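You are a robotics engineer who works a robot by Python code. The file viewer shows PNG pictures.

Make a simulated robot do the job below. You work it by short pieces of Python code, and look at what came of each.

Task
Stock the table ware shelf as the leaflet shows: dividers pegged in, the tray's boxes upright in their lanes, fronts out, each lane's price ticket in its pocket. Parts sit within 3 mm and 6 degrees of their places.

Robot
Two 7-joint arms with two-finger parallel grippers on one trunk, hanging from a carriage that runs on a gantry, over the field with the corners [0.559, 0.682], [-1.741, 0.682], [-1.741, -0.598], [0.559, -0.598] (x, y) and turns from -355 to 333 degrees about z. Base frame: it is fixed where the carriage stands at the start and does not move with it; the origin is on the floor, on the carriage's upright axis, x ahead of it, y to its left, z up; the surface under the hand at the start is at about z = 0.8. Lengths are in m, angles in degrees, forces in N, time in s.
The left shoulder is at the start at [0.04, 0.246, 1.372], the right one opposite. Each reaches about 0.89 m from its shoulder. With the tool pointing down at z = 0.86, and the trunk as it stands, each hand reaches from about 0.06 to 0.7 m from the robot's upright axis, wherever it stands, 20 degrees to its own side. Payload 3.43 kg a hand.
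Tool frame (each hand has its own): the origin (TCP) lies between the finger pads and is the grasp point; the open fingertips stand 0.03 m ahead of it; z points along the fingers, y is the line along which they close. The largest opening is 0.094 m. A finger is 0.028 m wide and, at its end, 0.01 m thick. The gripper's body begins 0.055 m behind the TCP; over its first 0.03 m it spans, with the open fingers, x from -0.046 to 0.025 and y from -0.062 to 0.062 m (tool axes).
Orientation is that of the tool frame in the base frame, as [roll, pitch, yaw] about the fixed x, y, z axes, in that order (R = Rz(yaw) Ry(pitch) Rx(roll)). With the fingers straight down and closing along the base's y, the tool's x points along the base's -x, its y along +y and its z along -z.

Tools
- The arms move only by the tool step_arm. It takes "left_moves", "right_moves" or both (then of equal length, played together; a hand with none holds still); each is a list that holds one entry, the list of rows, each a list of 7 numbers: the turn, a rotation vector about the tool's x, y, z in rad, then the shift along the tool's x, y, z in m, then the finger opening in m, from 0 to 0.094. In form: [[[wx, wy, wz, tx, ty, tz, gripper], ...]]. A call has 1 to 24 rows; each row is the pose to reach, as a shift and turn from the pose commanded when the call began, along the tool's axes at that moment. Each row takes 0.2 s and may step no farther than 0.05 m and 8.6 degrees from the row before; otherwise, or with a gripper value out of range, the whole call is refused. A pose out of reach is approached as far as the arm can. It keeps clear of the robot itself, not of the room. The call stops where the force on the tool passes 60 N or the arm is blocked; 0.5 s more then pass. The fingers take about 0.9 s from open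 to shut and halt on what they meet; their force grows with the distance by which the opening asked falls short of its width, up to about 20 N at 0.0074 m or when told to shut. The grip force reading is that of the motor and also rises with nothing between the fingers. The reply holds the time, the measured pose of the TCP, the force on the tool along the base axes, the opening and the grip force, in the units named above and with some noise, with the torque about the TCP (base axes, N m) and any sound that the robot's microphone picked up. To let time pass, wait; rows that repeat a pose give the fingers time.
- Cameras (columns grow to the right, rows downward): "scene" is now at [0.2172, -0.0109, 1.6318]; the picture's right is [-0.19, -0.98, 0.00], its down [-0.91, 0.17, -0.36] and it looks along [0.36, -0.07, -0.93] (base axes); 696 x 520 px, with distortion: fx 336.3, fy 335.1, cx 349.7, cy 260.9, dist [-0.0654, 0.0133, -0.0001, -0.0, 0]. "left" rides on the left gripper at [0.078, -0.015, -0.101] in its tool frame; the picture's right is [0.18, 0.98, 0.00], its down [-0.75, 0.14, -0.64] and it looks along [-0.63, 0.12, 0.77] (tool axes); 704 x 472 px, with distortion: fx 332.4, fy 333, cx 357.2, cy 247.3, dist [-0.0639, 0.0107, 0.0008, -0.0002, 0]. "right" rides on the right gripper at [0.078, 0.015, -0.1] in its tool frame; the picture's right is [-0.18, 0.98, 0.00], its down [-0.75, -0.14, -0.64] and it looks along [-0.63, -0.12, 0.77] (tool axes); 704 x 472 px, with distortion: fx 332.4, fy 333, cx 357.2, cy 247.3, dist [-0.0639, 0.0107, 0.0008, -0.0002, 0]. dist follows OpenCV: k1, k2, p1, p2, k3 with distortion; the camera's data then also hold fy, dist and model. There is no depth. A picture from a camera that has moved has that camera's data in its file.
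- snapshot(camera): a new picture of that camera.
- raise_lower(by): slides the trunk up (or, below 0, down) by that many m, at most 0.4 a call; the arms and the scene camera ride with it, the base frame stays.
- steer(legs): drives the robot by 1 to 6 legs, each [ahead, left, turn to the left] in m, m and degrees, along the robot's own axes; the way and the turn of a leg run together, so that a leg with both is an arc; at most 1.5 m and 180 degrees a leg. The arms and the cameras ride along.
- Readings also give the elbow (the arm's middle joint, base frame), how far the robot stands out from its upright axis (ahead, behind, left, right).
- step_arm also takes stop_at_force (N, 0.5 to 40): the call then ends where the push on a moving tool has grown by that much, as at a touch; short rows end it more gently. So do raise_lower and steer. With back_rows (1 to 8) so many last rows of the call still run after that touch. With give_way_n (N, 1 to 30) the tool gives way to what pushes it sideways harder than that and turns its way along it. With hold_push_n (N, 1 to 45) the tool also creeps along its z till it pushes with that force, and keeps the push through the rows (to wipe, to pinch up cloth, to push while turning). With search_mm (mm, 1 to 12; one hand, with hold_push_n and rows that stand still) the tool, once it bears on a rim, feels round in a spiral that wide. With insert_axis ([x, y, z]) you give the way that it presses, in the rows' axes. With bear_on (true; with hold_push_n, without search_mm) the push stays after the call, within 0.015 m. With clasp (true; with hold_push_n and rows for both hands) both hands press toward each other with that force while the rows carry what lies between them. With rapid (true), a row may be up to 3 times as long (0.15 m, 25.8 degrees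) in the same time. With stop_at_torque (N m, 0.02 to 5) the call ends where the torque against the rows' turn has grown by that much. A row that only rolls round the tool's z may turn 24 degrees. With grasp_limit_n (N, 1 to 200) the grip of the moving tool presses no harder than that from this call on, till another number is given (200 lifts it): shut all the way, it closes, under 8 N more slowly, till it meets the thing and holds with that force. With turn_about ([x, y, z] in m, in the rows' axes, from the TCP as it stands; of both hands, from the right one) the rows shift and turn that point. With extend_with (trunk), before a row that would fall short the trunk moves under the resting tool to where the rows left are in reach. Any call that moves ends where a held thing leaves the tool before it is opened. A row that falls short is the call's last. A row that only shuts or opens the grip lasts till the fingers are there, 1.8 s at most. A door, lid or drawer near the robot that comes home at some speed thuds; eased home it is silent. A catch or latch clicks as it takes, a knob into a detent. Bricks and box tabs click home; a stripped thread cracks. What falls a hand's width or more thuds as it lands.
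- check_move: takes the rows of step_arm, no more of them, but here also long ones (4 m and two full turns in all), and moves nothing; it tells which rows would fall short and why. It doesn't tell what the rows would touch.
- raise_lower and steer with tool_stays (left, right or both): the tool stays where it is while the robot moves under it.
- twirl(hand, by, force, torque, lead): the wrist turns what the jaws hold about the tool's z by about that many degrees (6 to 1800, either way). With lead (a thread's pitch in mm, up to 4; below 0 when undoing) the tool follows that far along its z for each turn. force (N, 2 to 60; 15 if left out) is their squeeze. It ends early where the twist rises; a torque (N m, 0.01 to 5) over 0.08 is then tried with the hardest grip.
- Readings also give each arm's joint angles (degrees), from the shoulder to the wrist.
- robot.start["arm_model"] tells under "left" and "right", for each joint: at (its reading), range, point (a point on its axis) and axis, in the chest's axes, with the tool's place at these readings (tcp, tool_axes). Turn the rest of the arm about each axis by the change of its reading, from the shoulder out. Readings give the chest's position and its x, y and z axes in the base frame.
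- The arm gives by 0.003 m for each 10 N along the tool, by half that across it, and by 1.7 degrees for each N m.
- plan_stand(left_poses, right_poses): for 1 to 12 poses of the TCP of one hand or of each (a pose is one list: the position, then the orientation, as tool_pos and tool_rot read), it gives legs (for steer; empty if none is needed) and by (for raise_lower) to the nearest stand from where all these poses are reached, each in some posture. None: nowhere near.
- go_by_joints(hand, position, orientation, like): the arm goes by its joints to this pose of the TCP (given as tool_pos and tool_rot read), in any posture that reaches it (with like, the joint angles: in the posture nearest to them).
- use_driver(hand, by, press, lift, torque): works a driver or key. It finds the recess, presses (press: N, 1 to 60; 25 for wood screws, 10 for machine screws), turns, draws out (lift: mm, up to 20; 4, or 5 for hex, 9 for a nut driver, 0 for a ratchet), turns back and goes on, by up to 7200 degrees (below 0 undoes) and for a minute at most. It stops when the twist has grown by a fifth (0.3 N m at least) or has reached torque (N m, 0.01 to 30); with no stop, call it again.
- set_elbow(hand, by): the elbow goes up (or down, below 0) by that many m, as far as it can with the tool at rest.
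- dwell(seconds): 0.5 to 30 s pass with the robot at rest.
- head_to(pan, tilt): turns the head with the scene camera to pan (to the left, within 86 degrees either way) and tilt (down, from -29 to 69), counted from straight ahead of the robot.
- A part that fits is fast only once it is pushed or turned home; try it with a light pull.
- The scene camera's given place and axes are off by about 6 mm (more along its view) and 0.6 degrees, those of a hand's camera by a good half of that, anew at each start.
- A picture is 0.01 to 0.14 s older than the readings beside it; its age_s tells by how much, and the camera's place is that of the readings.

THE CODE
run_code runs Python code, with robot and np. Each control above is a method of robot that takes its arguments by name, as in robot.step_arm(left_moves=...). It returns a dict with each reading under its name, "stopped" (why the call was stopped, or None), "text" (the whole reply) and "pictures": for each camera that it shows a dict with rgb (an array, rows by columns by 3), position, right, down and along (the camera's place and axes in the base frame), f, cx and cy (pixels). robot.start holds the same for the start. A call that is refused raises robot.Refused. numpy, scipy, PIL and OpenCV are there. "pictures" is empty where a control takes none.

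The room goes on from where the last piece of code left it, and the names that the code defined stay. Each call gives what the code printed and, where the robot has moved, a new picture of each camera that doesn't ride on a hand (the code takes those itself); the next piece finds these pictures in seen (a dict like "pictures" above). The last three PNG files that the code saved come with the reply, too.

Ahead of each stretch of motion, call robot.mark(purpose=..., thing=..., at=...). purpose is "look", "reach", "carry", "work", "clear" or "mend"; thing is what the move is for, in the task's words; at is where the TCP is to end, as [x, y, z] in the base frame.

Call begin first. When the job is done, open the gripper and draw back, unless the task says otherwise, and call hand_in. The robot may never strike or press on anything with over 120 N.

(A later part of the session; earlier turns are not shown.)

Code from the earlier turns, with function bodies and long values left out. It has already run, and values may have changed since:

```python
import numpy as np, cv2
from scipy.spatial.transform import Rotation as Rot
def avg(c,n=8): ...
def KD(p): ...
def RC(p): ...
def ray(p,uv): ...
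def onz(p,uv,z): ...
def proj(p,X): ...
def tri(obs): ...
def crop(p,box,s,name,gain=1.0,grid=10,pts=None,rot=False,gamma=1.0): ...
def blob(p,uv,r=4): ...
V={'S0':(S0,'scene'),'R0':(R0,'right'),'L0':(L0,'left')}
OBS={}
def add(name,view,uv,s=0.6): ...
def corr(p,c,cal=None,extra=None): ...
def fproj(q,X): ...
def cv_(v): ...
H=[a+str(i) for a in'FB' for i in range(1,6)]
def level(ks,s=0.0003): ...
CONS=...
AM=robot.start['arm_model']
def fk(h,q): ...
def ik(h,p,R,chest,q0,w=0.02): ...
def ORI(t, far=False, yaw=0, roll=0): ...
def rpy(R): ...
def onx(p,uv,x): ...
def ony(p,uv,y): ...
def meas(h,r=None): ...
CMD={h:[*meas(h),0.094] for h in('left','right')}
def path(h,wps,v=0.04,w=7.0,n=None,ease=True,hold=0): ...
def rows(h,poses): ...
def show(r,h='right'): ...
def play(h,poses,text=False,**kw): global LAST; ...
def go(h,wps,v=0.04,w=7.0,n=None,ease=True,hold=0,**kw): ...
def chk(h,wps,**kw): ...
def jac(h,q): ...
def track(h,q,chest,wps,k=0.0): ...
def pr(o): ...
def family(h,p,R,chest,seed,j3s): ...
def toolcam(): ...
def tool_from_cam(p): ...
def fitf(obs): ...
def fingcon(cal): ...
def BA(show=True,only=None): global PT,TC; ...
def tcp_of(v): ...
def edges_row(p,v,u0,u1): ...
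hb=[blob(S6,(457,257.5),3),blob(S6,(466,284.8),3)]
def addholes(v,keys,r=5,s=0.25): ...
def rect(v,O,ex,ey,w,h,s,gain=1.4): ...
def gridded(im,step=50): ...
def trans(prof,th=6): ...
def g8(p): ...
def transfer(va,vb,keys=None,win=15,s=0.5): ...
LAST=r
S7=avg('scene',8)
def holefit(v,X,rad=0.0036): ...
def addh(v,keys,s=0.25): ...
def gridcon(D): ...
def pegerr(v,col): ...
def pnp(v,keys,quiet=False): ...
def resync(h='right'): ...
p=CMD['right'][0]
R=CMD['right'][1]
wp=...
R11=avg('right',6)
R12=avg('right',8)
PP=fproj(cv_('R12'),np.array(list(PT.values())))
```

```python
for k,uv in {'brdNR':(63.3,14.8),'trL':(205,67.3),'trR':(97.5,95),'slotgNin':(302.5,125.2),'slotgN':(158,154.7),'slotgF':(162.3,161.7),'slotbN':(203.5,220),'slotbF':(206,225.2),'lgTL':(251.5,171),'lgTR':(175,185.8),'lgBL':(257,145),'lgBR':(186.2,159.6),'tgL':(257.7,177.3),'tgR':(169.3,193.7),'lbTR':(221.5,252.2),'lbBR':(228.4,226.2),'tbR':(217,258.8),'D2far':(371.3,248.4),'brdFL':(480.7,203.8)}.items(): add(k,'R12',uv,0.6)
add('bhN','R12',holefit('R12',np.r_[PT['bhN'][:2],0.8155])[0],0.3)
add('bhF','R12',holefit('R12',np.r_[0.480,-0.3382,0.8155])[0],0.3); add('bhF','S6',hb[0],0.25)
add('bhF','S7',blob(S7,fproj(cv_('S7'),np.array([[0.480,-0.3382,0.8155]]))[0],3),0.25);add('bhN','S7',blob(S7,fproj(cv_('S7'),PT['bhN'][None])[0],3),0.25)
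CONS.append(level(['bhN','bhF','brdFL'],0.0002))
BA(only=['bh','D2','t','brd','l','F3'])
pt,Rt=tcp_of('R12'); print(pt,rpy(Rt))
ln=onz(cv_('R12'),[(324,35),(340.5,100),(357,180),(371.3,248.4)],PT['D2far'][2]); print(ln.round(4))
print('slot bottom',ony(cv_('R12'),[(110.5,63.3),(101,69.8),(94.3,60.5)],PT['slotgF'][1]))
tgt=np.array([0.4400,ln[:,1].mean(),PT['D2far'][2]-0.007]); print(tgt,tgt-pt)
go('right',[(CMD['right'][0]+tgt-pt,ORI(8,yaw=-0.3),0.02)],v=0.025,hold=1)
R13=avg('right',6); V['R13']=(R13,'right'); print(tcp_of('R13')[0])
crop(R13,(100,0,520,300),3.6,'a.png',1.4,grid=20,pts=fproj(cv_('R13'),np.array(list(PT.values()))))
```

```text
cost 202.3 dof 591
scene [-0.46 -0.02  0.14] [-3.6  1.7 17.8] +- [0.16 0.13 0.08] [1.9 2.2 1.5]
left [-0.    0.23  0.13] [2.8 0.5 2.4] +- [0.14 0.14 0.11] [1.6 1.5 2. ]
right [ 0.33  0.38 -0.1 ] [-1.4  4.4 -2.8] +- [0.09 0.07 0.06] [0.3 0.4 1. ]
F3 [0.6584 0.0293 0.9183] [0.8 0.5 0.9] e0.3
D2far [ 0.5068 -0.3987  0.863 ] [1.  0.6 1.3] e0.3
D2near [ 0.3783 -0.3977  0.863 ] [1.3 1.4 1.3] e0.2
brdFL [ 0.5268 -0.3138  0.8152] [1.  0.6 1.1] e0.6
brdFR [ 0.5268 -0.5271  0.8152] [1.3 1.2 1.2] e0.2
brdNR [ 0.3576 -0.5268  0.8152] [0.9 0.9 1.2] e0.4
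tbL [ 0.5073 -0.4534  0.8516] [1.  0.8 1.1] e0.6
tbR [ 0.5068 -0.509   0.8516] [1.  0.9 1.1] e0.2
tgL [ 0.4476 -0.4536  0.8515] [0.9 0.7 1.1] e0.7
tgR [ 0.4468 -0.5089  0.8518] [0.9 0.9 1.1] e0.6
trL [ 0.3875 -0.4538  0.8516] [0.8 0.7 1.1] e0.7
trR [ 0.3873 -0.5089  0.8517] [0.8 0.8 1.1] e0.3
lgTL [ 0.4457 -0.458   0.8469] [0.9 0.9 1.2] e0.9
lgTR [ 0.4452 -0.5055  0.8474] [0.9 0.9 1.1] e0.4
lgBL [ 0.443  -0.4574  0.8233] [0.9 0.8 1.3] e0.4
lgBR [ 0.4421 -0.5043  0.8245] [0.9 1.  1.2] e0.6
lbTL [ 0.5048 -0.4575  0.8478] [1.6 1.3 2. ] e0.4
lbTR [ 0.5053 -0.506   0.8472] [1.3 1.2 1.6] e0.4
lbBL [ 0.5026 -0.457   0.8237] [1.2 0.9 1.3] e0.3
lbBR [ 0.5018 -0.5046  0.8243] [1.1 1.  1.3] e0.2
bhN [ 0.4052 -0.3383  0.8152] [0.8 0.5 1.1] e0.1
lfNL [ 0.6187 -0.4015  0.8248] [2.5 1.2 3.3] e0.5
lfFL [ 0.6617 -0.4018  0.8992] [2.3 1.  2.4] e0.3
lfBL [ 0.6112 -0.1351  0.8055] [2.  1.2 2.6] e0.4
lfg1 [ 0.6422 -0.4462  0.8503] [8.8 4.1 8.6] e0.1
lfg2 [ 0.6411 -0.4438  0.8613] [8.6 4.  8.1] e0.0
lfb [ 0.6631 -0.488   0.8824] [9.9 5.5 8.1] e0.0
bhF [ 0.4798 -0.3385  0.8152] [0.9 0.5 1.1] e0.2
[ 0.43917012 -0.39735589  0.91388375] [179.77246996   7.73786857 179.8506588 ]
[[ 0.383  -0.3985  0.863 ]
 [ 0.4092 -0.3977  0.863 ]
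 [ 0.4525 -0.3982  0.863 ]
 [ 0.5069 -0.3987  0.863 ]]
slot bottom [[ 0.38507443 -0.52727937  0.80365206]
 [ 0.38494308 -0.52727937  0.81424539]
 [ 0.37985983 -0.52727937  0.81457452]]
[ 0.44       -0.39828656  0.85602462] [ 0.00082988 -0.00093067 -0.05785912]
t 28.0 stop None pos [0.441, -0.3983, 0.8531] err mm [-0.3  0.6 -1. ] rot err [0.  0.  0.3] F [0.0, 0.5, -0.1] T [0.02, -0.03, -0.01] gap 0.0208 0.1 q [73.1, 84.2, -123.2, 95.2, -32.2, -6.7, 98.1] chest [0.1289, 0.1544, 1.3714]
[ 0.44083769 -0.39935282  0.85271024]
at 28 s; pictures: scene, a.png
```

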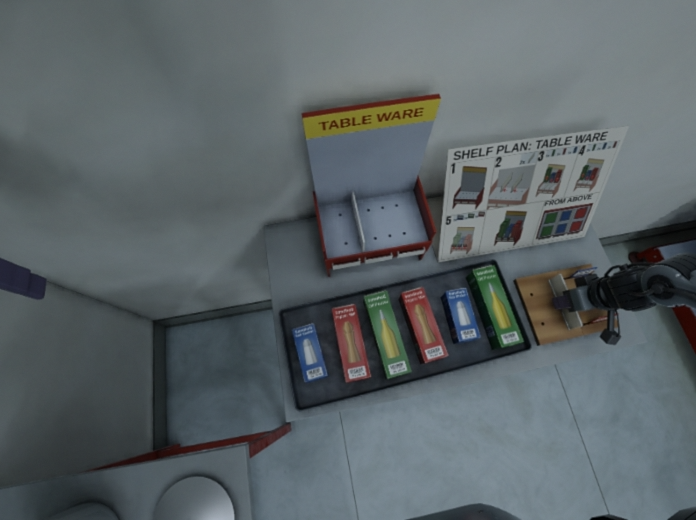

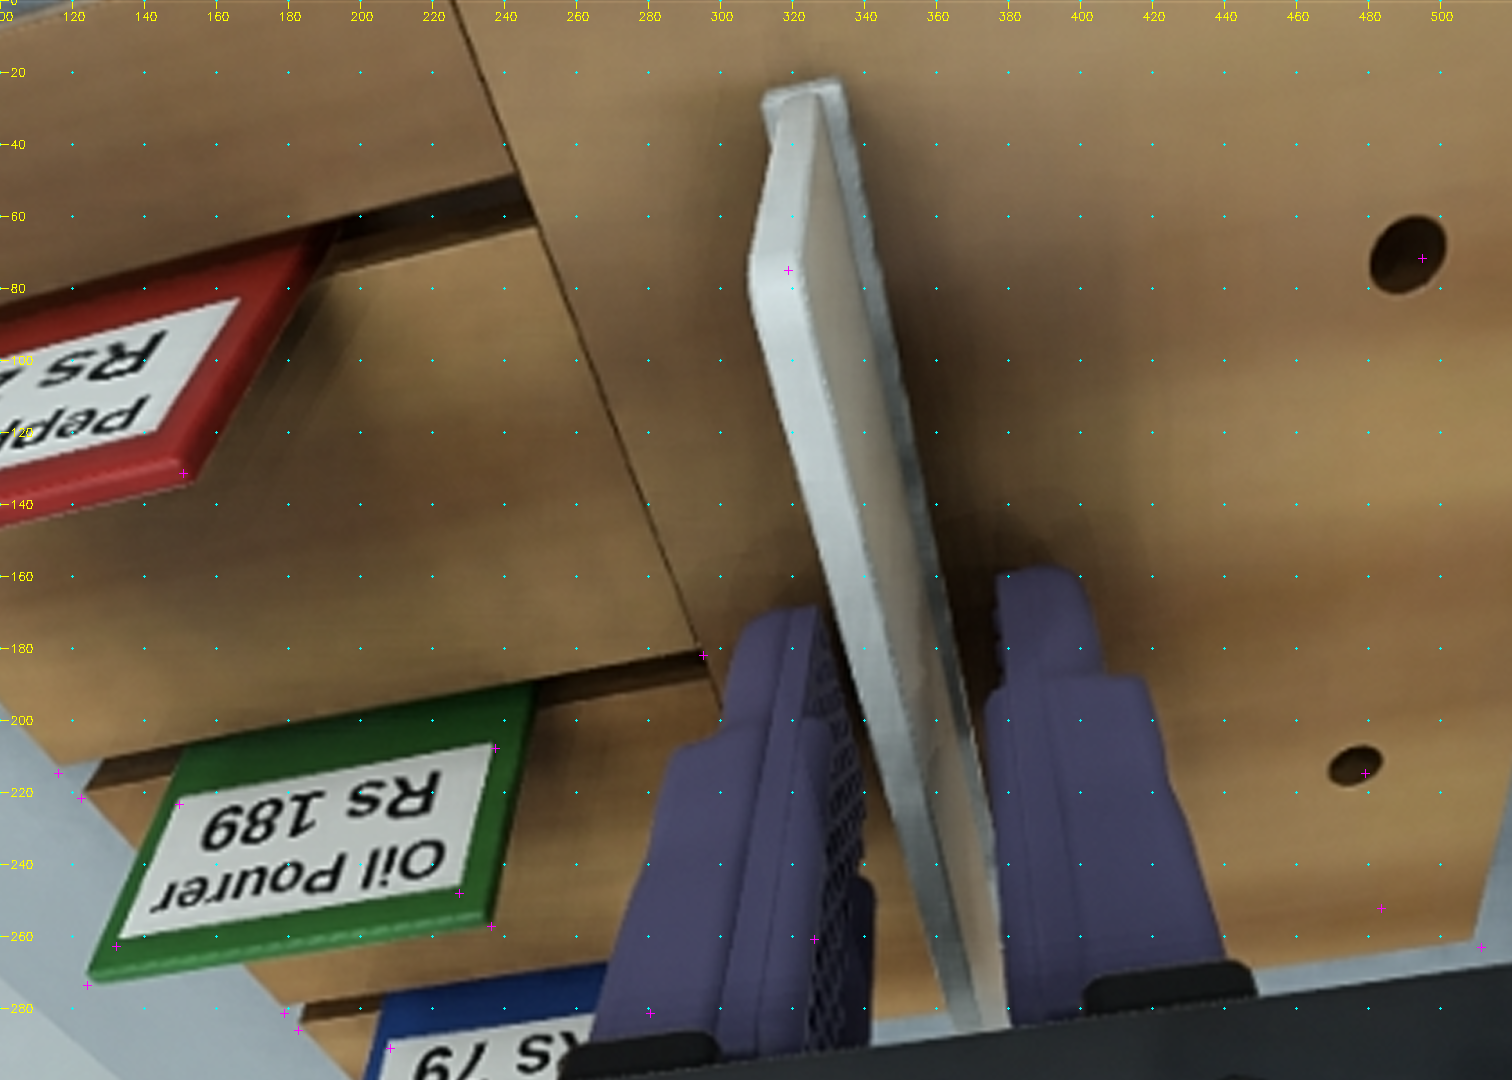

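```python
p,R,_=CMD['right']
play('right',[(p,R,0.0)],text=False)
R14=avg('right',6); V['R14']=(R14,'right')
add('bhN','R14',holefit('R14',PT['bhN'])[0],0.3);add('bhF','R14',holefit('R14',PT['bhF'])[0],0.3)
for k,uv in {'slotgNin':(293.5,179.7),'slotgN':(116.5,212.6),'slotgF':(123,219.7),'lgTL':(228,246),'lgTR':(132.7,260.7),'lgBL':(237,206),'lgBR':(150,221.5),'brdFL':(509.3,260.8)}.items(): add(k,'R13',uv,0.7)
kk=['slotgNin','slotgN','slotgF','lgTL','lgTR','lgBL','lgBR','brdFL']
transfer('R13','R14',kk)
pnp('R14',[k for k in kk+['bhN','bhF'] if any(o[0]=='R14' for o in OBS[k])])
pt4,RG=tcp_of('R14'); print(pt4,rpy(RG))
crop(R14,(295,10,355,110),10,'a.png',1.4)
assert LAST['right_finger_gap']<0.01 and LAST['right_grasp_force']>15
robot.mark(purpose='carry',thing='second divider',at=[0.693,-0.005,0.959])
ps=path('right',[(p+[0,0,0.02],None,0.0)],v=0.007,ease=False)
CMDs=list(CMD['right']); CMD['right']=list(ps[-1])
ps+=path('right',[((0.445,-0.39,0.93),None,0.0),((0.50,-0.27,1.05),None,0.0),((0.645,-0.04,1.055),ORI(8,yaw=-0.35),0.0),((0.690,-0.005,0.982),None,0.0)],v=0.042,hold=1)
CMD['right']=CMDs
print(len(ps),robot.check_move(right_moves=[rows('right',ps)])['text'])
```

```text
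t 29.0 stop None pos [0.4411, -0.3983, 0.8532] err mm [-0.2  0.6 -0.9] rot err [0.  0.  0.3] F [-0.1, 1.3, -0.3] T [0.01, -0.03, 0.01] gap 0.0074 19.9 q [73.1, 84.2, -123.2, 95.1, -32.2, -6.7, 98.1] chest [0.1289, 0.1545, 1.3714]
brdFL [0.1 0. ] 4.1; lgTL [-0.1 -0.1] 3.6; lgTR [-0.  -0.2] 5.0; lgBL [-0.1 -0. ] 3.6; lgBR [-0.1  0.1] 4.1; slotgN [-0.3  0.3] 4.2; slotgF [-0.3  0.1] 4.3; slotgNin [-0.   0.1] 4.1; 
pnp R14 [-0.04  0.03  0.04] [ 0.8  1.  -1.6] cost 10.8
[ 0.4406757  -0.39855342  0.85466077] [179.8480319    7.93493573 179.85215133]
21 every row is in reach
at 29 s; pictures: scene, a.png
```

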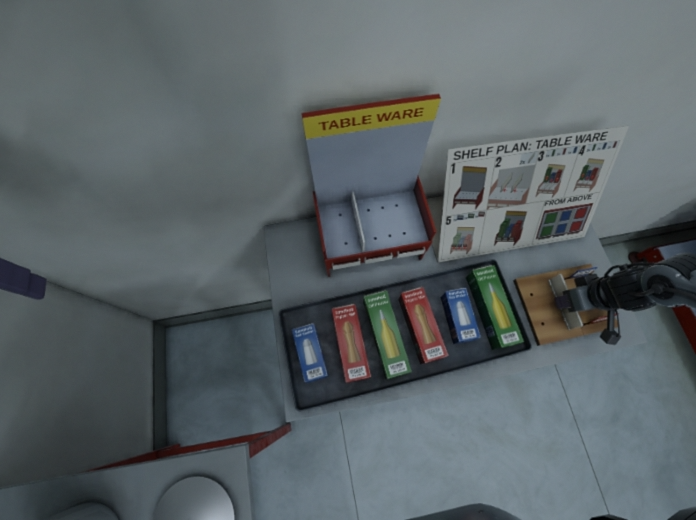

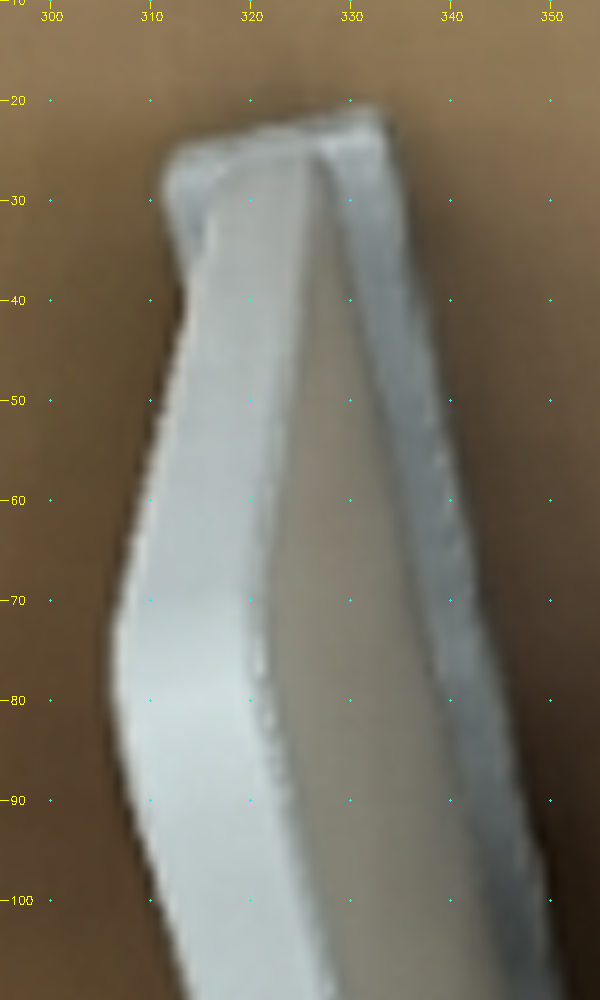

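```python
zb=PT['brdFL'][2]
ft=onz(cv_('R14'),[(311.3,26.3),(333.3,22.4)],zb+0.004).mean(0); print('foot',ft)
PEG=np.array([RG.T@(np.array([x,y,zb])-pt4) for x,y in ((ft[0]+0.0274,ft[1]),(ft[0]+0.1024,-0.3983))]); print(PEG.round(4))
play('right',ps)
R15=avg('right',8); V['R15']=(R15,'right')
crop(R15,(0,0,704,330),2.2,'a.png',1.4,grid=50,pts=fproj(cv_('R15'),np.array([PT[k] for k in H])))
```

```text
foot [ 0.37767273 -0.39798344  0.81920613]
[[ 0.0407  0.0004  0.0342]
 [-0.0336  0.0002  0.0445]]
t 33.4 stop None pos [0.6901, -0.0042, 0.9821] err mm [0.1 0.8 0.1] rot err [ 0.   -0.    0.35] F [-0.8, -0.2, -0.2] T [0.0, 0.02, -0.02] gap 0.0076 20.1 q [85.6, 26.4, -105.9, 81.5, -67.1, -7.9, 145.2] chest [0.1294, 0.1543, 1.369]
at 33 s; pictures: scene, a.png
```

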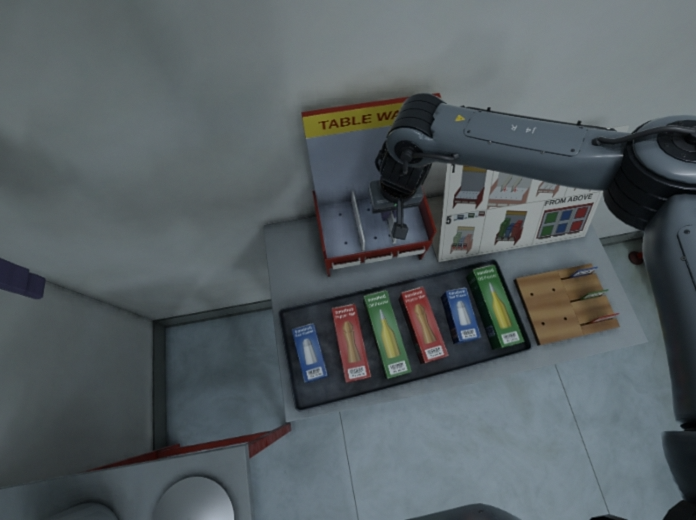

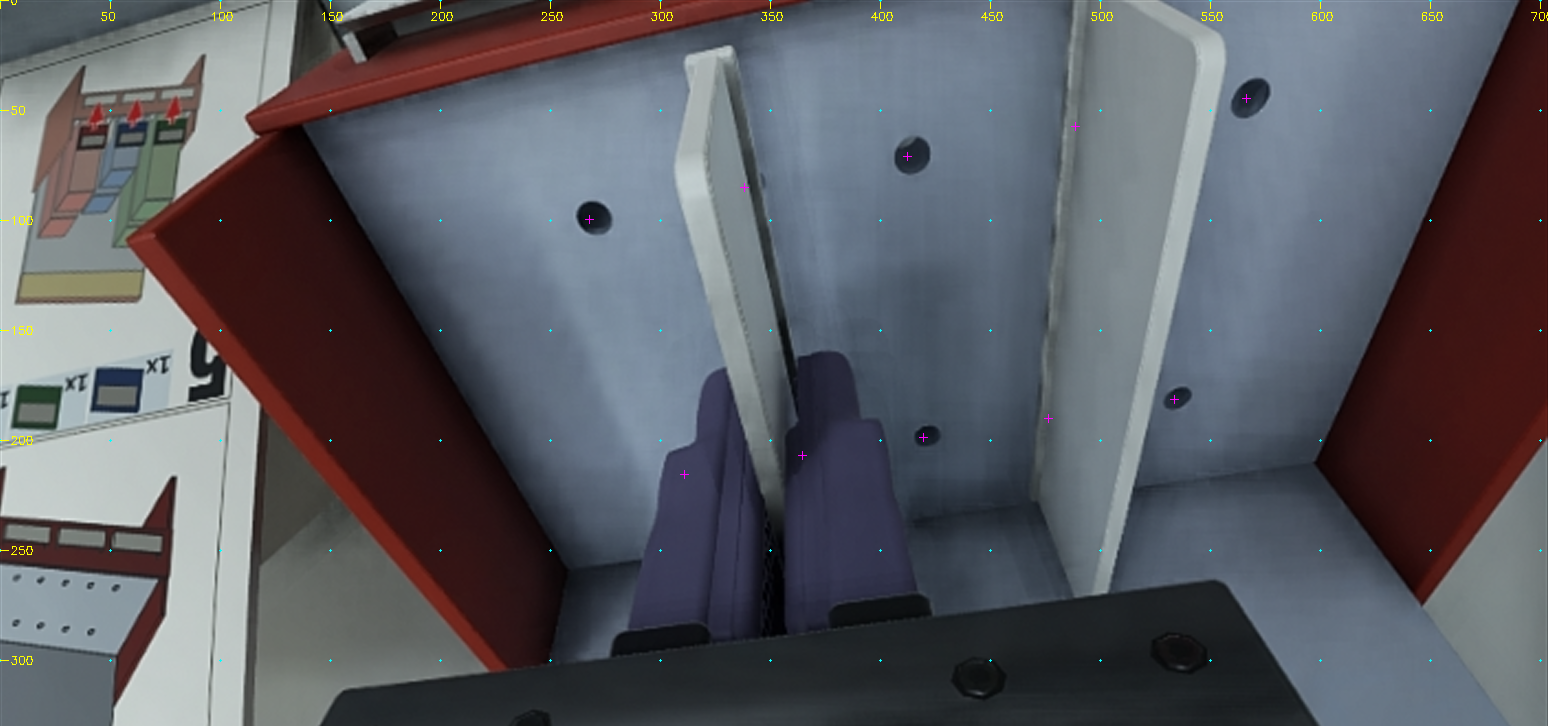

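```python
ks=['F1','F3','F5','B1','B3']
addh('R15',ks); pnp('R15',ks); e=pegerr('R15',4)
dy=np.degrees((e[1,1]-e[0,1])/0.075); print('dyaw',dy)
Rn=Rot.from_euler('z',dy,degrees=True).as_matrix()@CMD['right'][1]
go('right',[(CMD['right'][0]+e.mean(0)+[0,0,0.0135],Rn,0.0)],v=0.01,hold=1)
R16=avg('right',8); V['R16']=(R16,'right')
crop(R16,(0,0,704,330),2.2,'a.png',1.4,grid=50,pts=fproj(cv_('R16'),np.array([PT[k] for k in H])))
ks=['F3','F5','B3','B1']
addh('R16',ks); pnp('R16',ks); e=pegerr('R16',4)
```

```text
F1 [ 2.  -0.1] r3.70 sd0.06; F3 [ 2.4 -0.2] r3.68 sd0.37; F5 [ 2.4 -0.3] r3.69 sd0.05; B1 [ 1.3 -0.6] r3.63 sd0.09; B3 [ 1.7 -0.5] r3.59 sd0.08; 
pnp R15 [-0.03  0.01  0.02] [-1.1  0.2 -0.4] cost 2.6
peg err mm [[4.1, -0.7, -24.1], [4.0, -0.5, -24.1]] [179.98   7.97 179.84]
dyaw 0.1530066351556422
t 34.6 stop None pos [0.693, -0.0057, 0.9723] err mm [-1.  -0.1  0.9] rot err [-0.  -0.1  0.2] F [-0.1, 0.0, -0.1] T [0.02, 0.03, 0.02] gap 0.0076 20.3 q [84.6, 26.0, -106.2, 80.2, -66.1, -8.1, 144.3] chest [0.1294, 0.1543, 1.369]
F3 [2.  1.4] r3.79 sd0.15; F5 [0.8 1.3] r3.73 sd0.06; B3 [1.2 1.7] r3.70 sd0.09; B1 [1.7 1.8] r3.73 sd0.22; 
pnp R16 [ 0.01  0.03 -0.05] [-0.6 -1.   0.9] cost 2.8
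peg err mm [[2.3, 0.2, -14.4], [2.2, 0.5, -14.3]] [179.83   7.93 179.81]
at 35 s; pictures: scene, a.png
```

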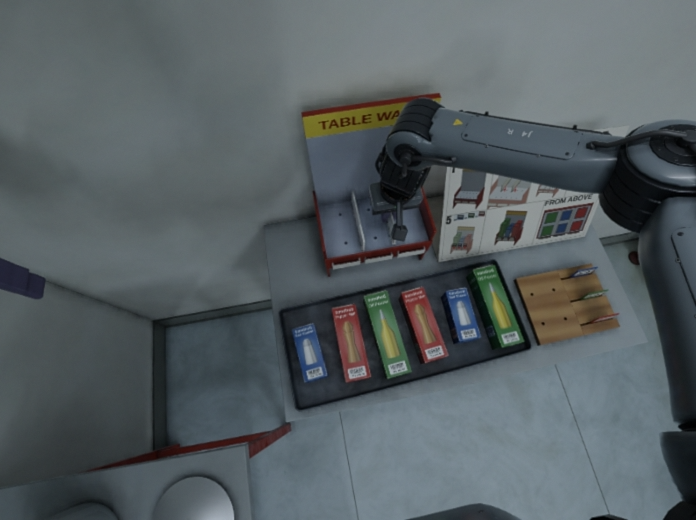

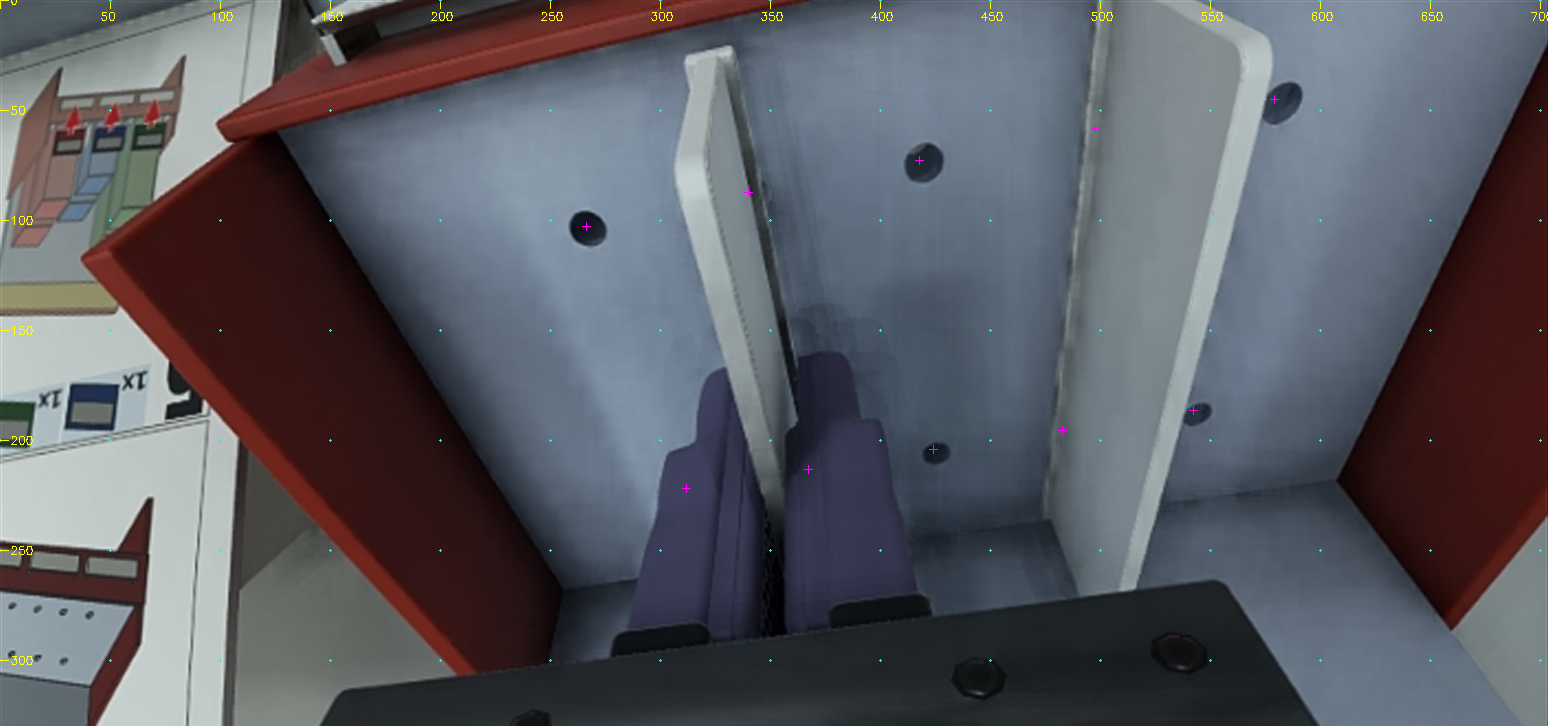

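```python
robot.mark(purpose='work',thing='second divider',at=[0.695,-0.0053,0.958])
go('right',[(CMD['right'][0]+np.r_[e.mean(0)[:2],-0.002],None,0.0)],v=0.01,n=2)
R17=avg('right',8); V['R17']=(R17,'right')
ks=['F3','F5','B3']
addh('R17',ks); pnp('R17',ks); e=pegerr('R17',4)
if np.abs(e[:,:2]).max()<0.001:
    p=CMD['right'][0]+np.r_[e.mean(0)[:2]*0.7,0]; R=CMD['right'][1]
    r=play('right',[(p+[0,0,-d],R,0.0) for d in (0.001,0.003,0.005,0.007,0.009,0.011,0.013,0.015,0.017)],stop_at_force=8)
    R18=avg('right',8); V['R18']=(R18,'right'); addh('R18',ks); pnp('R18',ks); e=pegerr('R18',4)
    crop(R18,(0,0,704,330),2.2,'b.png',1.4,grid=50)
```

```text
t 35.1 stop None pos [0.6938, -0.0053, 0.9697] err mm [-2.5 -0.1  0.3] rot err [ 0.  -0.   0.1] F [0.1, 0.1, 0.3] T [-0.01, 0.01, 0.0] gap 0.0076 20.1 q [84.5, 25.8, -106.2, 79.5, -66.0, -8.0, 143.9] chest [0.1295, 0.1544, 1.369]
F3 [3.1 0.6] r3.70 sd0.28; F5 [4.  0.4] r3.67 sd0.05; B3 [ 2.2 -0.2] r3.66 sd0.08; 
pnp R17 [ 0.   -0.02  0.  ] [-1.4  0.3 -0.9] cost 2.6
peg err mm [[-0.0, 0.9, -12.9], [-0.0, 1.1, -13.0]] [179.92   8.02 179.82]
at 35 s; pictures: scene
```

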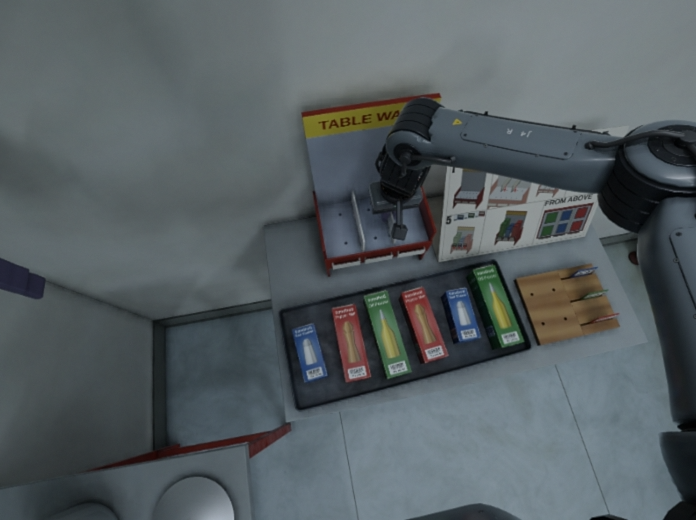

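```python
p=CMD['right'][0]+np.r_[e.mean(0)[:2]*0.85,0]; R=CMD['right'][1]
r=play('right',[(p+[0,0,-d],R,0.0) for d in (0.001,0.003,0.005,0.007,0.009,0.011,0.013,0.015,0.017)],stop_at_force=8)
R18=avg('right',8); V['R18']=(R18,'right'); addh('R18',ks); pnp('R18',ks); e=pegerr('R18',4)
crop(R18,(0,0,704,330),2.2,'b.png',1.4,grid=50)
```

```text
t 37.3 stop stopped in row 8 (right hand): the force on the tool changed by as much as was asked; the commanded pose now lies on the row's line, as far along as the tool got pos [0.6947, -0.0044, 0.9584] err mm [-1.6 -0.   6. ] rot err [ 0.  -0.   0.2] F [-3.2, 1.1, 0.9] T [-0.01, -0.01, 0.01] gap 0.0076 20.5 q [83.2, 25.1, -106.4, 78.0, -64.9, -8.5, 143.1] chest [0.1291, 0.1544, 1.369]
time: 37.3
left_tool_pos: [0.5353, 0.5659, 1.2519]
left_tool_rot: [-179.9, 0.1, 180.0]
left_force: [-0.4, -0.1, 0.0]
left_ft_torque: [0.0, 0.02, -0.01]
left_finger_gap: 0.094
left_grasp_force: 0.1
left_joint angles: [-15.4, 129.8, 16.3, 115.5, -68.6, 32.5, 133.1]
left_elbow: [0.2579, 0.6552, 1.576]
right_tool_pos: [0.6947, -0.0044, 0.9584]
right_tool_rot: [180.0, 8.0, 180.0]
right_force: [-3.2, 1.1, 0.9]
right_ft_torque: [-0.01, -0.01, 0.01]
right_finger_gap: 0.0076
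right_grasp_force: 20.5
right_joint angles: [83.2, 25.1, -106.4, 78.0, -64.9, -8.5, 143.1]
right_elbow: [0.4861, -0.2093, 1.324]
right joints allow a turn about the tool's z of: [40.0, -330.0]
trunk travel left (down, up): [-0.522, 0.259]
robot x, y, heading: [0.1302, 0.1522, 0.0]
stands out: [0.602, 0.094, 0.585, 0.443]
chest position: [0.1291, 0.1544, 1.369]
chest axes: [[1.0, 0.0001, -0.0003], [-0.0001, 1.0, 0.0], [0.0003, 0.0, 1.0]]
head pan, tilt: [-10.8, 68.6]
stopped in row 8 (right hand): the force on the tool changed by as much as was asked; the commanded pose now lies on the row's line, as far along as the tool got
F3 [4.4 1.4] r3.70 sd0.25; F5 [4.9 1. ] r3.68 sd0.04; B3 [3.  0.4] r3.61 sd0.12; 
pnp R18 [-0.01 -0.   -0.02] [-1.8 -0.2 -0.7] cost 2.9
peg err mm [[-0.4, -0.5, -0.8], [-0.5, -0.4, -0.8]] [179.86   8.01 179.89]
at 37 s; pictures: scene, b.png
```

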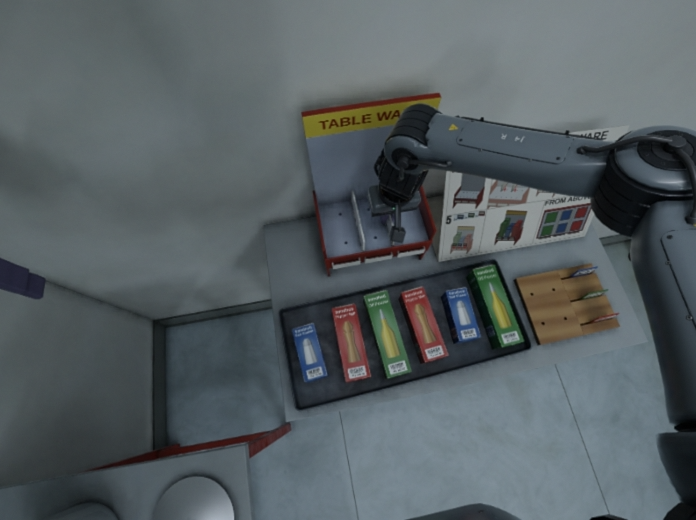

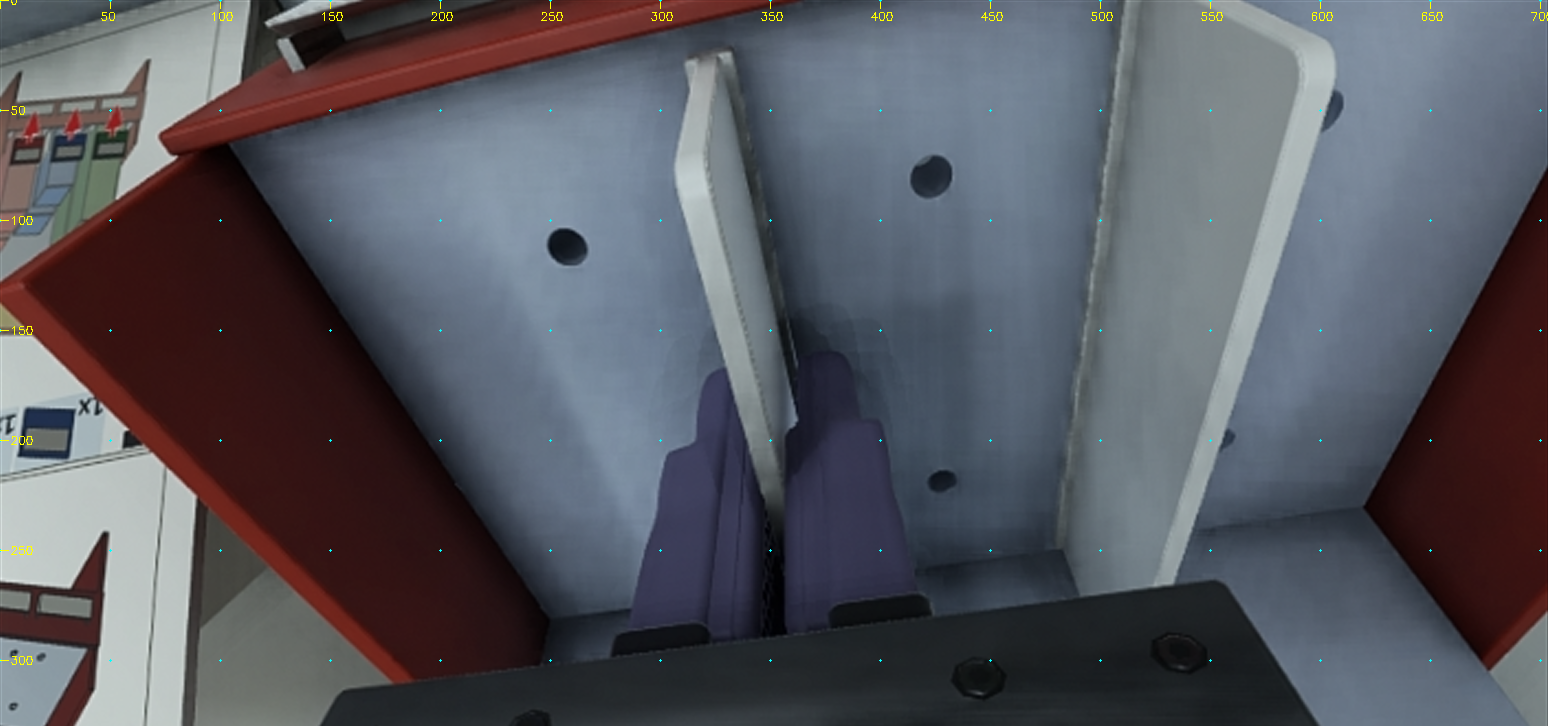

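```python
PP=fproj(cv_('S7'),np.array([PT[k] for k in PT if k[0]=='b' and k[1].isdigit()]))
crop(S7,(275,255,545,415),6,'a.png',1.6,pts=PP)
def boxseq(yp,yl,xb,hg=0.10):
    zp=0.919+hg
    return [((0.48,yp,0.84),ORI(-10,1)),((0.48,yp,0.92),ORI(-10,1)),((0.51,(yp+yl)/2,1.04),ORI(35,1)),((0.58,yl,zp+0.07),ORI(78,1)),((xb-0.01,yl,zp+0.055),ORI(80,1)),((xb,yl,zp),ORI(80,1)),((xb-0.07,yl,zp+0.02),ORI(80,1)),((0.54,(yp+yl)/2,1.04),ORI(40,1))]
import itertools,time
t0=time.time();res=[]
for cx,cy,cz in itertools.product([-0.05,0.03,0.1],[0.15,0.28],[1.15,1.25,1.37]):
    ch=np.array([cx,cy,cz]); q,e,a=ik('right',np.array([0.48,-0.14,0.92]),ORI(-10,1),ch,np.array([80,40,-115,100,-60,0,-30]),w=0.005)
    o=track('right',q,ch,boxseq(-0.14,0.029,0.72)+boxseq(0.22,0.104,0.65,0.11)+boxseq(-0.22,-0.046,0.65,0.11))
    print(ch,q.round(0),'min margin %.0f maxerr %.1f maxstep %.0f'%(min(x[1] for x in o),max(x[2] for x in o),max(x[4] for x in o)),'end',o[-1][0].round(0))
print(time.time()-t0)
```

```text
[-0.05  0.15  1.15] [ 119.   31. -135.   85.  -71.   34.  -43.] min margin 5 maxerr 0.0 maxstep 8 end [ 131.   51. -125.  111.  -57.  -11.  -33.]
[-0.05  0.15  1.25] [ 104.   32. -128.   80.  -69.   24.  -45.] min margin 0 maxerr 15.4 maxstep 12 end [ 114.   53. -121.  111.  -51.  -24.  -38.]
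[-0.05  0.15  1.37] [  84.   30. -119.   66.  -67.   14.  -52.] min margin 0 maxerr 98.5 maxstep 26 end [  94.   53. -117.  105.  -37.  -33.  -49.]
[-0.05  0.28  1.15] [ 119.   39. -140.   75.  -76.   34.  -63.] min margin 1 maxerr 0.0 maxstep 10 end [ 131.   67. -125.  105.  -57.   -8.  -55.]
[-0.05  0.28  1.25] [ 103.   42. -130.   70.  -72.   24.  -64.] min margin 0 maxerr 16.1 maxstep 12 end [ 100.   72. -102.  105.  -52.  -18.  -63.]
[-0.05  0.28  1.37] [  83.   38. -119.   55.  -68.   17.  -70.] min margin 0 maxerr 33.7 maxstep 29 end [  97.   67. -122.  100.  -28.  -21.  -66.]
[0.03 0.15 1.15] [ 124.   42. -132.  106.  -72.   27.  -34.] min margin 0 maxerr 2.9 maxstep 13 end [ 124.   62. -109.  127.  -72.  -17.  -27.]
[0.03 0.15 1.25] [ 106.   43. -126.  101.  -69.   15.  -36.] min margin 0 maxerr 76.5 maxstep 27 end [ 94.  65. -93. 127. -68. -33. -35.]
[0.03 0.15 1.37] [  85.   41. -117.   88.  -66.    4.  -43.] min margin 0 maxerr 42.8 maxstep 17 end [  91.   63. -115.  121.  -39.  -42.  -49.]
[0.03 0.28 1.15] [ 127.   53. -139.   97.  -78.   25.  -56.] min margin 0 maxerr 15.8 maxstep 16 end [ 139.   80. -125.  120.  -67.  -11.  -53.]
[0.03 0.28 1.25] [ 107.   56. -128.   92.  -74.   14.  -57.] min margin 0 maxerr 88.0 maxstep 22 end [ 99.  84. -99. 120. -55. -22. -60.]
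[0.03 0.28 1.37] [  83.   53. -115.   80.  -68.    6.  -62.] min margin 0 maxerr 152.3 maxstep 13 end [ 114.   76. -143.  115.  -25.  -26.  -67.]
[0.1  0.15 1.15] [ 127.   51. -131.  121.  -74.   23.  -26.] min margin 0 maxerr 35.2 maxstep 46 end [  23.   -8.   12.  143.   -4. -115. -172.]
[0.1  0.15 1.25] [ 107.   52. -125.  116.  -71.    9.  -29.] min margin 0 maxerr 98.7 maxstep 36 end [ 140.   59. -147.  141.  -51.  -32.  -22.]
[0.1  0.15 1.37] [  83.   50. -116.  104.  -67.   -4.  -37.] min margin 0 maxerr 71.5 maxstep 31 end [ 64.  73. -88. 132. -44. -51. -54.]
[0.1  0.28 1.15] [ 134.   65. -140.  112.  -84.   19.  -51.] min margin 0 maxerr 197.5 maxstep 151 end [150. -11. 127. 134.  53.  -6. -24.]
[0.1  0.28 1.25] [ 109.   67. -126.  108.  -78.    7.  -53.] min margin 0 maxerr 220.7 maxstep 89 end [   8.   15.   14.  133.   58. -114.  120.]
[0.1  0.28 1.37] [  80.   64. -111.   96.  -69.   -2.  -58.] min margin 0 maxerr 154.3 maxstep 23 end [  88.   92. -115.  126.  -27.  -31.  -76.]
97.98714995384216
at 37 s; pictures: a.png
```

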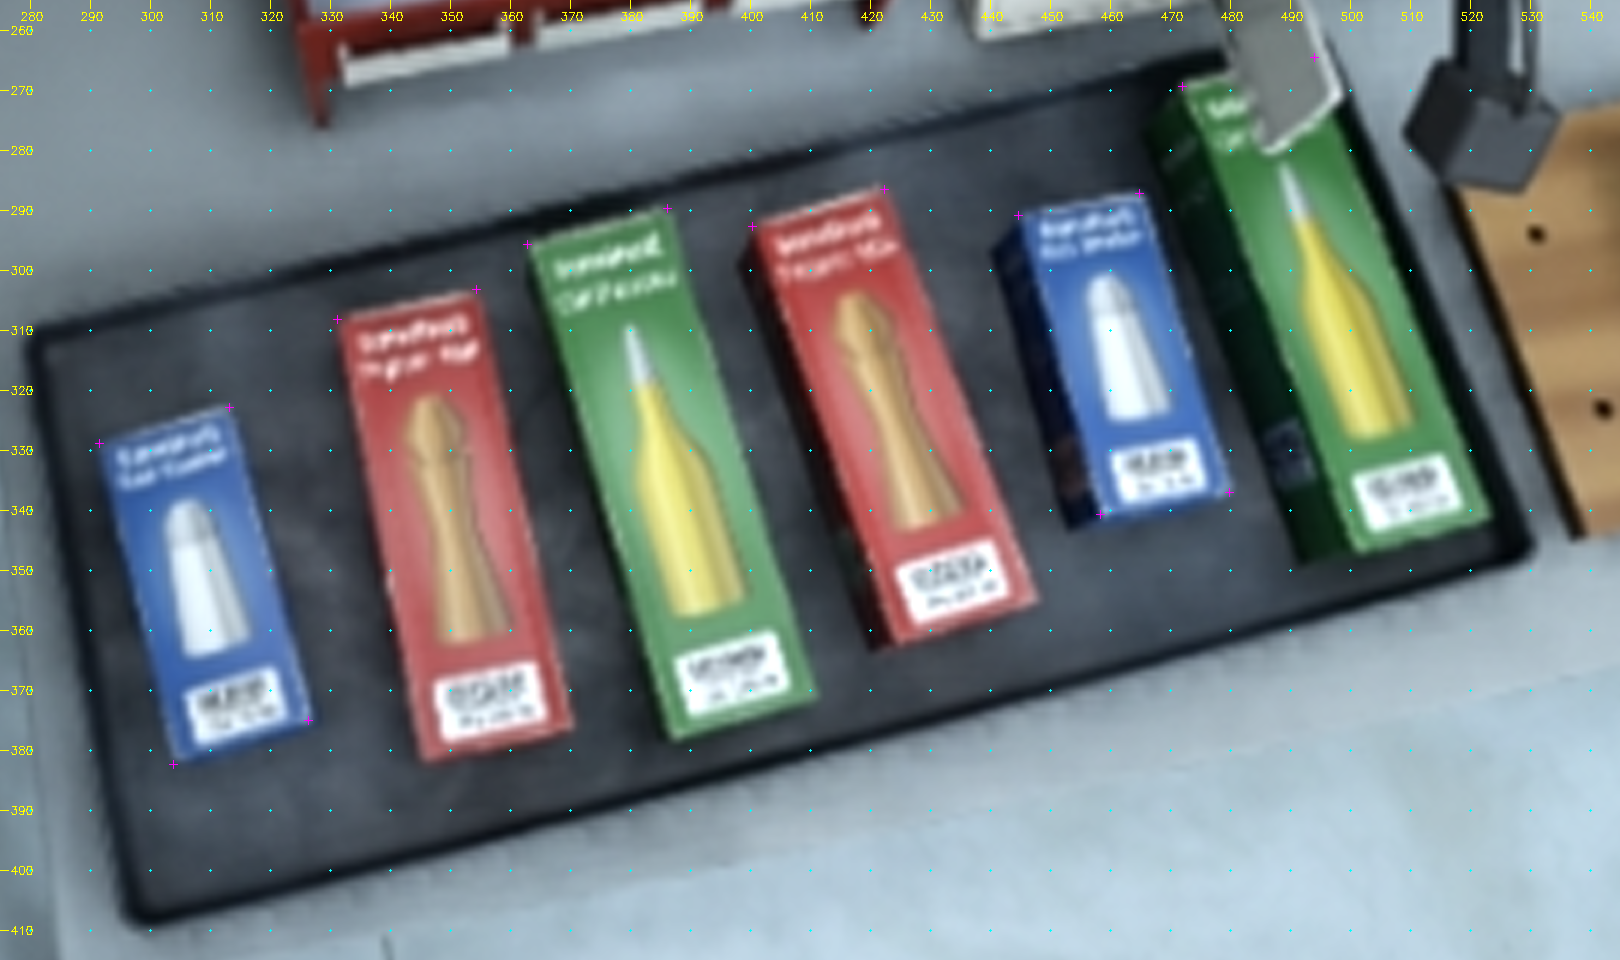

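```python
_AX={h:np.array(AM[h]['axis'])/np.linalg.norm(AM[h]['axis'],axis=1,keepdims=True) for h in AM}
_K={h:[np.array([[0,-a[2],a[1]],[a[2],0,-a[0]],[-a[1],a[0],0]]) for a in _AX[h]] for h in AM}
_K2={h:[k@k for k in _K[h]] for h in AM}; _PT={h:np.array(AM[h]['point']) for h in AM}; I3=np.eye(3)
def fkA(h,q):
    m=AM[h]; R=I3; t=np.zeros(3); P=np.zeros((7,3));A=np.zeros((7,3)); th=np.radians(np.array(q)-m['at']); s=np.sin(th);c=1-np.cos(th)
    for i in range(7):
        p=_PT[h][i]; P[i]=R@p+t;A[i]=R@_AX[h][i]; Ri=I3+s[i]*_K[h][i]+c[i]*_K2[h][i]
        t=R@(p-Ri@p)+t; R=R@Ri
    return R@np.array(m['tcp'])+t, R@np.array(m['tool_axes']).T, P,A
def fk(h,q): return fkA(h,q)[:3]
def jac(h,q):
    p,R,P,A=fkA(h,q); return p,R,np.r_[np.cross(A,p-P).T,A.T]
BX={'b1':[(291.5,328.8),(313,322.6),(326.8,375.3),(304.2,381.7)],'b2':[(331,308),(354.3,303.3),(370.5,376),(345.5,381.8)],'b3':[(362.8,295.6),(386.2,289.6),(411.3,370.8),(386.7,378.6)],'b4':[(400.3,292.5),(422.3,286),(448,355),(424,362.5)],'b5':[(444.6,290.8),(465,287.2),(480,337),(458.6,341)],'b6':[(472,269.3),(494,264.3),(523.7,341),(501.3,347)]}
for b,c in BX.items():
    for n,uv in zip(('TL','TR','BR','BL'),c):
        if b+n!='b6TR': add(b+n,'S7',uv,0.5)
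for k,uv in {'b2BL':(266.8,335),'b2BR':(290.7,330.5),'b3BL':(306,331.5),'b3BR':(331,325.7),'b4BL':(343.3,317.7),'b4BR':(367,311.3),'b6BL':(419,304.3),'b6BR':(441.7,299)}.items(): add(k,'S0',uv,0.6)
CONS+=[level(['b2TL','b2BL','b2BR','b4BL','b4BR']),level(['b3TL','b3BL','b3BR','b6BL','b6BR'])]
BA(show=False)
BOX={}
for b in BX:
    C=np.array([PT[b+n] for n in('TL','TR','BR','BL')]); ax=(C[0]+C[1]-C[2]-C[3])/2; w=(C[0]+C[3]-C[1]-C[2])/2
    BOX[b]=dict(c=C.mean(0),L=np.linalg.norm(ax),W=np.linalg.norm(w),yaw=np.degrees(np.arctan2(ax[1],ax[0]))); print(b,BOX[b]['c'].round(4),'L%.4f W%.4f yaw%.1f'%(BOX[b]['L'],BOX[b]['W'],BOX[b]['yaw']),C[:,:2].round(3).tolist())
print('counter',tri([(cv_('S0'),(173,397)),(cv_('S7'),(248,443))]), 'lid',tri([(cv_('S0'),(115,466)),(cv_('S7'),(195,524))]))
t0=time.time()
for ch in ([-0.05,0.15,1.15],[-0.1,0.15,1.15],[-0.05,0.2,1.1],[-0.1,0.2,1.2]):
    ch=np.array(ch); q,e,a=ik('right',np.array([0.48,-0.14,0.92]),ORI(-10,1),ch,np.array([80,40,-115,100,-60,0,-30]),w=0.005)
    o=track('right',q,ch,boxseq(-0.14,0.029,0.72)+boxseq(0.22,0.104,0.65,0.11)+boxseq(-0.22,-0.046,0.65,0.11))
    print(ch,q.round(0),'min margin %.0f maxerr %.1f maxstep %.0f'%(min(x[1] for x in o),max(x[2] for x in o),max(x[4] for x in o)),'end',o[-1][0].round(0))
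    if ch[0]==-0.05 and ch[1]==0.15: pr(o)
print(time.time()-t0)
```

```text
cost 237.5 dof 705
scene [-0.4  -0.07  0.13] [-3.3  2.6 17.2] +- [0.15 0.12 0.07] [1.8 2.1 1.4]
left [-0.02  0.26  0.12] [3.3 0.6 2.1] +- [0.13 0.14 0.11] [1.6 1.5 2. ]
right [ 0.31  0.43 -0.1 ] [-1.5  4.3 -2.8] +- [0.08 0.06 0.06] [0.3 0.4 1. ]
b1 [0.4446 0.2215 0.853 ] L0.1191 W0.0504 yaw5.3 [[0.502, 0.252], [0.506, 0.202], [0.388, 0.191], [0.383, 0.241]]
b2 [0.4493 0.1276 0.8583] L0.1640 W0.0545 yaw0.8 [[0.531, 0.156], [0.532, 0.101], [0.368, 0.099], [0.367, 0.154]]
b3 [0.4536 0.0443 0.8584] L0.1891 W0.0564 yaw3.8 [[0.546, 0.079], [0.55, 0.022], [0.361, 0.01], [0.357, 0.066]]
b4 [ 0.4573 -0.0424  0.8582] L0.1638 W0.0555 yaw4.7 [[0.537, -0.008], [0.541, -0.063], [0.378, -0.077], [0.373, -0.021]]
b5 [ 0.4621 -0.1372  0.8531] L0.1188 W0.0503 yaw-1.0 [[0.522, -0.113], [0.521, -0.163], [0.402, -0.161], [0.403, -0.111]]
b6 [ 0.4661 -0.2236  0.8584] L0.1887 W0.0561 yaw1.7 [[0.56, -0.192], [0.561, -0.249], [0.373, -0.254], [0.371, -0.199]]
counter (array([0.27763845, 0.38609232, 0.81640847]), [array([ 1.41, -1.88]), array([-1.26,  2.12])]) lid (array([0.159079  , 0.48525376, 0.86652836]), [array([ 1.06, -1.2 ]), array([-0.94,  1.41])])
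[-0.05  0.15  1.15] [ 119.   31. -135.   85.  -71.   34.  -43.] min margin 5 maxerr 0.0 maxstep 8 end [ 131.   51. -125.  111.  -57.  -11.  -33.]
    [ 110.   30. -135.   83.  -64.   29.  -41.] margin 12 err 0.0 maxstep 2 [ 0.28 -0.25  1.23]
    [ 119.   31. -135.   85.  -71.   34.  -43.] margin 12 err 0.0 maxstep 2 [ 0.27 -0.25  1.28]
    [ 133.   39. -124.  114.  -61.   -6.  -18.] margin 14 err 0.0 maxstep 4 [ 0.21 -0.29  1.33]
    [ 126.   25. -127.  114.  -50.  -55.   -9.] margin 20 err 0.0 maxstep 5 [ 0.26 -0.21  1.32]
    [ 119.   16. -136.   86.  -24.  -45.  -26.] margin 11 err 0.0 maxstep 5 [ 0.29 -0.17  1.29]
    [ 114.   13. -140.   82.  -18.  -47.  -27.] margin 7 err 0.0 maxstep 2 [ 0.31 -0.15  1.26]
    [ 119.   20. -136.  100.  -27.  -56.  -23.] margin 8 err 0.0 maxstep 5 [ 0.29 -0.19  1.29]
    [ 132.   37. -127.  112.  -55.  -11.  -19.] margin 13 err 0.0 maxstep 4 [ 0.21 -0.28  1.33]
    [ 101.  -18. -129.   50.  -65.   44.  -19.] margin 5 err 0.0 maxstep 7 [0.3  0.03 1.19]
    [ 109.  -17. -127.   53.  -70.   49.  -21.] margin 6 err 0.0 maxstep 2 [0.3  0.03 1.24]
    [ 127.    5. -115.   97.  -65.   -1.    1.] margin 10 err 0.0 maxstep 7 [ 0.27 -0.1   1.35]
    [ 130.    6. -128.  107.  -59.  -48.   10.] margin 19 err 0.0 maxstep 4 [ 0.26 -0.11  1.35]
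    [ 126.    4. -134.   95.  -45.  -48.   -1.] margin 13 err 0.0 maxstep 3 [ 0.28 -0.1   1.33]
    [ 120.    2. -138.   92.  -41.  -51.   -1.] margin 9 err 0.0 maxstep 2 [ 0.3  -0.09  1.3 ]
    [ 122.    6. -129.  105.  -61.  -57.   12.] margin 11 err 0.0 maxstep 6 [ 0.29 -0.11  1.31]
    [ 123.    5. -114.   93.  -66.   -8.   -2.] margin 18 err 0.0 maxstep 5 [ 0.28 -0.1   1.33]
    [ 110.   37. -138.   78.  -67.   29.  -53.] margin 9 err 0.0 maxstep 3 [ 0.26 -0.28  1.23]
    [ 119.   37. -138.   80.  -74.   34.  -55.] margin 9 err 0.0 maxstep 2 [ 0.25 -0.28  1.27]
    [ 134.   51. -126.  115.  -61.   -6.  -30.] margin 11 err 0.0 maxstep 4 [ 0.17 -0.34  1.3 ]
    [ 127.   43. -128.  118.  -33.  -55.  -33.] margin 19 err 0.0 maxstep 5 [ 0.22 -0.31  1.29]
    [ 123.   37. -133.  107.  -19.  -52.  -42.] margin 14 err 0.0 maxstep 4 [ 0.24 -0.28  1.29]
    [ 118.   34. -138.  103.   -8.  -54.  -45.] margin 9 err 0.0 maxstep 4 [ 0.26 -0.27  1.27]
    [ 123.   41. -136.  118.  -15.  -62.  -43.] margin 9 err 0.0 maxstep 4 [ 0.23 -0.3   1.28]
    [ 131.   51. -125.  111.  -57.  -11.  -33.] margin 15 err 0.0 maxstep 8 [ 0.18 -0.34  1.29]
[-0.1   0.15  1.15] [ 115.   22. -138.   68.  -71.   42.  -51.] min margin 0 maxerr 18.9 maxstep 11 end [ 131.   43. -132.  101.  -49.   -6.  -34.]
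[-0.05  0.2   1.1 ] [ 126.   32. -141.   82.  -74.   40.  -52.] min margin 3 maxerr 0.0 maxstep 8 end [ 141.   54. -131.  108.  -58.   -3.  -39.]
[-0.1  0.2  1.2] [ 108.   27. -136.   63.  -72.   36.  -58.] min margin 0 maxerr 6.2 maxstep 18 end [ 109.   56. -107.   98.  -57.  -16.  -51.]
3.1001431941986084
at 37 s; pictures: none, as the robot has not moved
```

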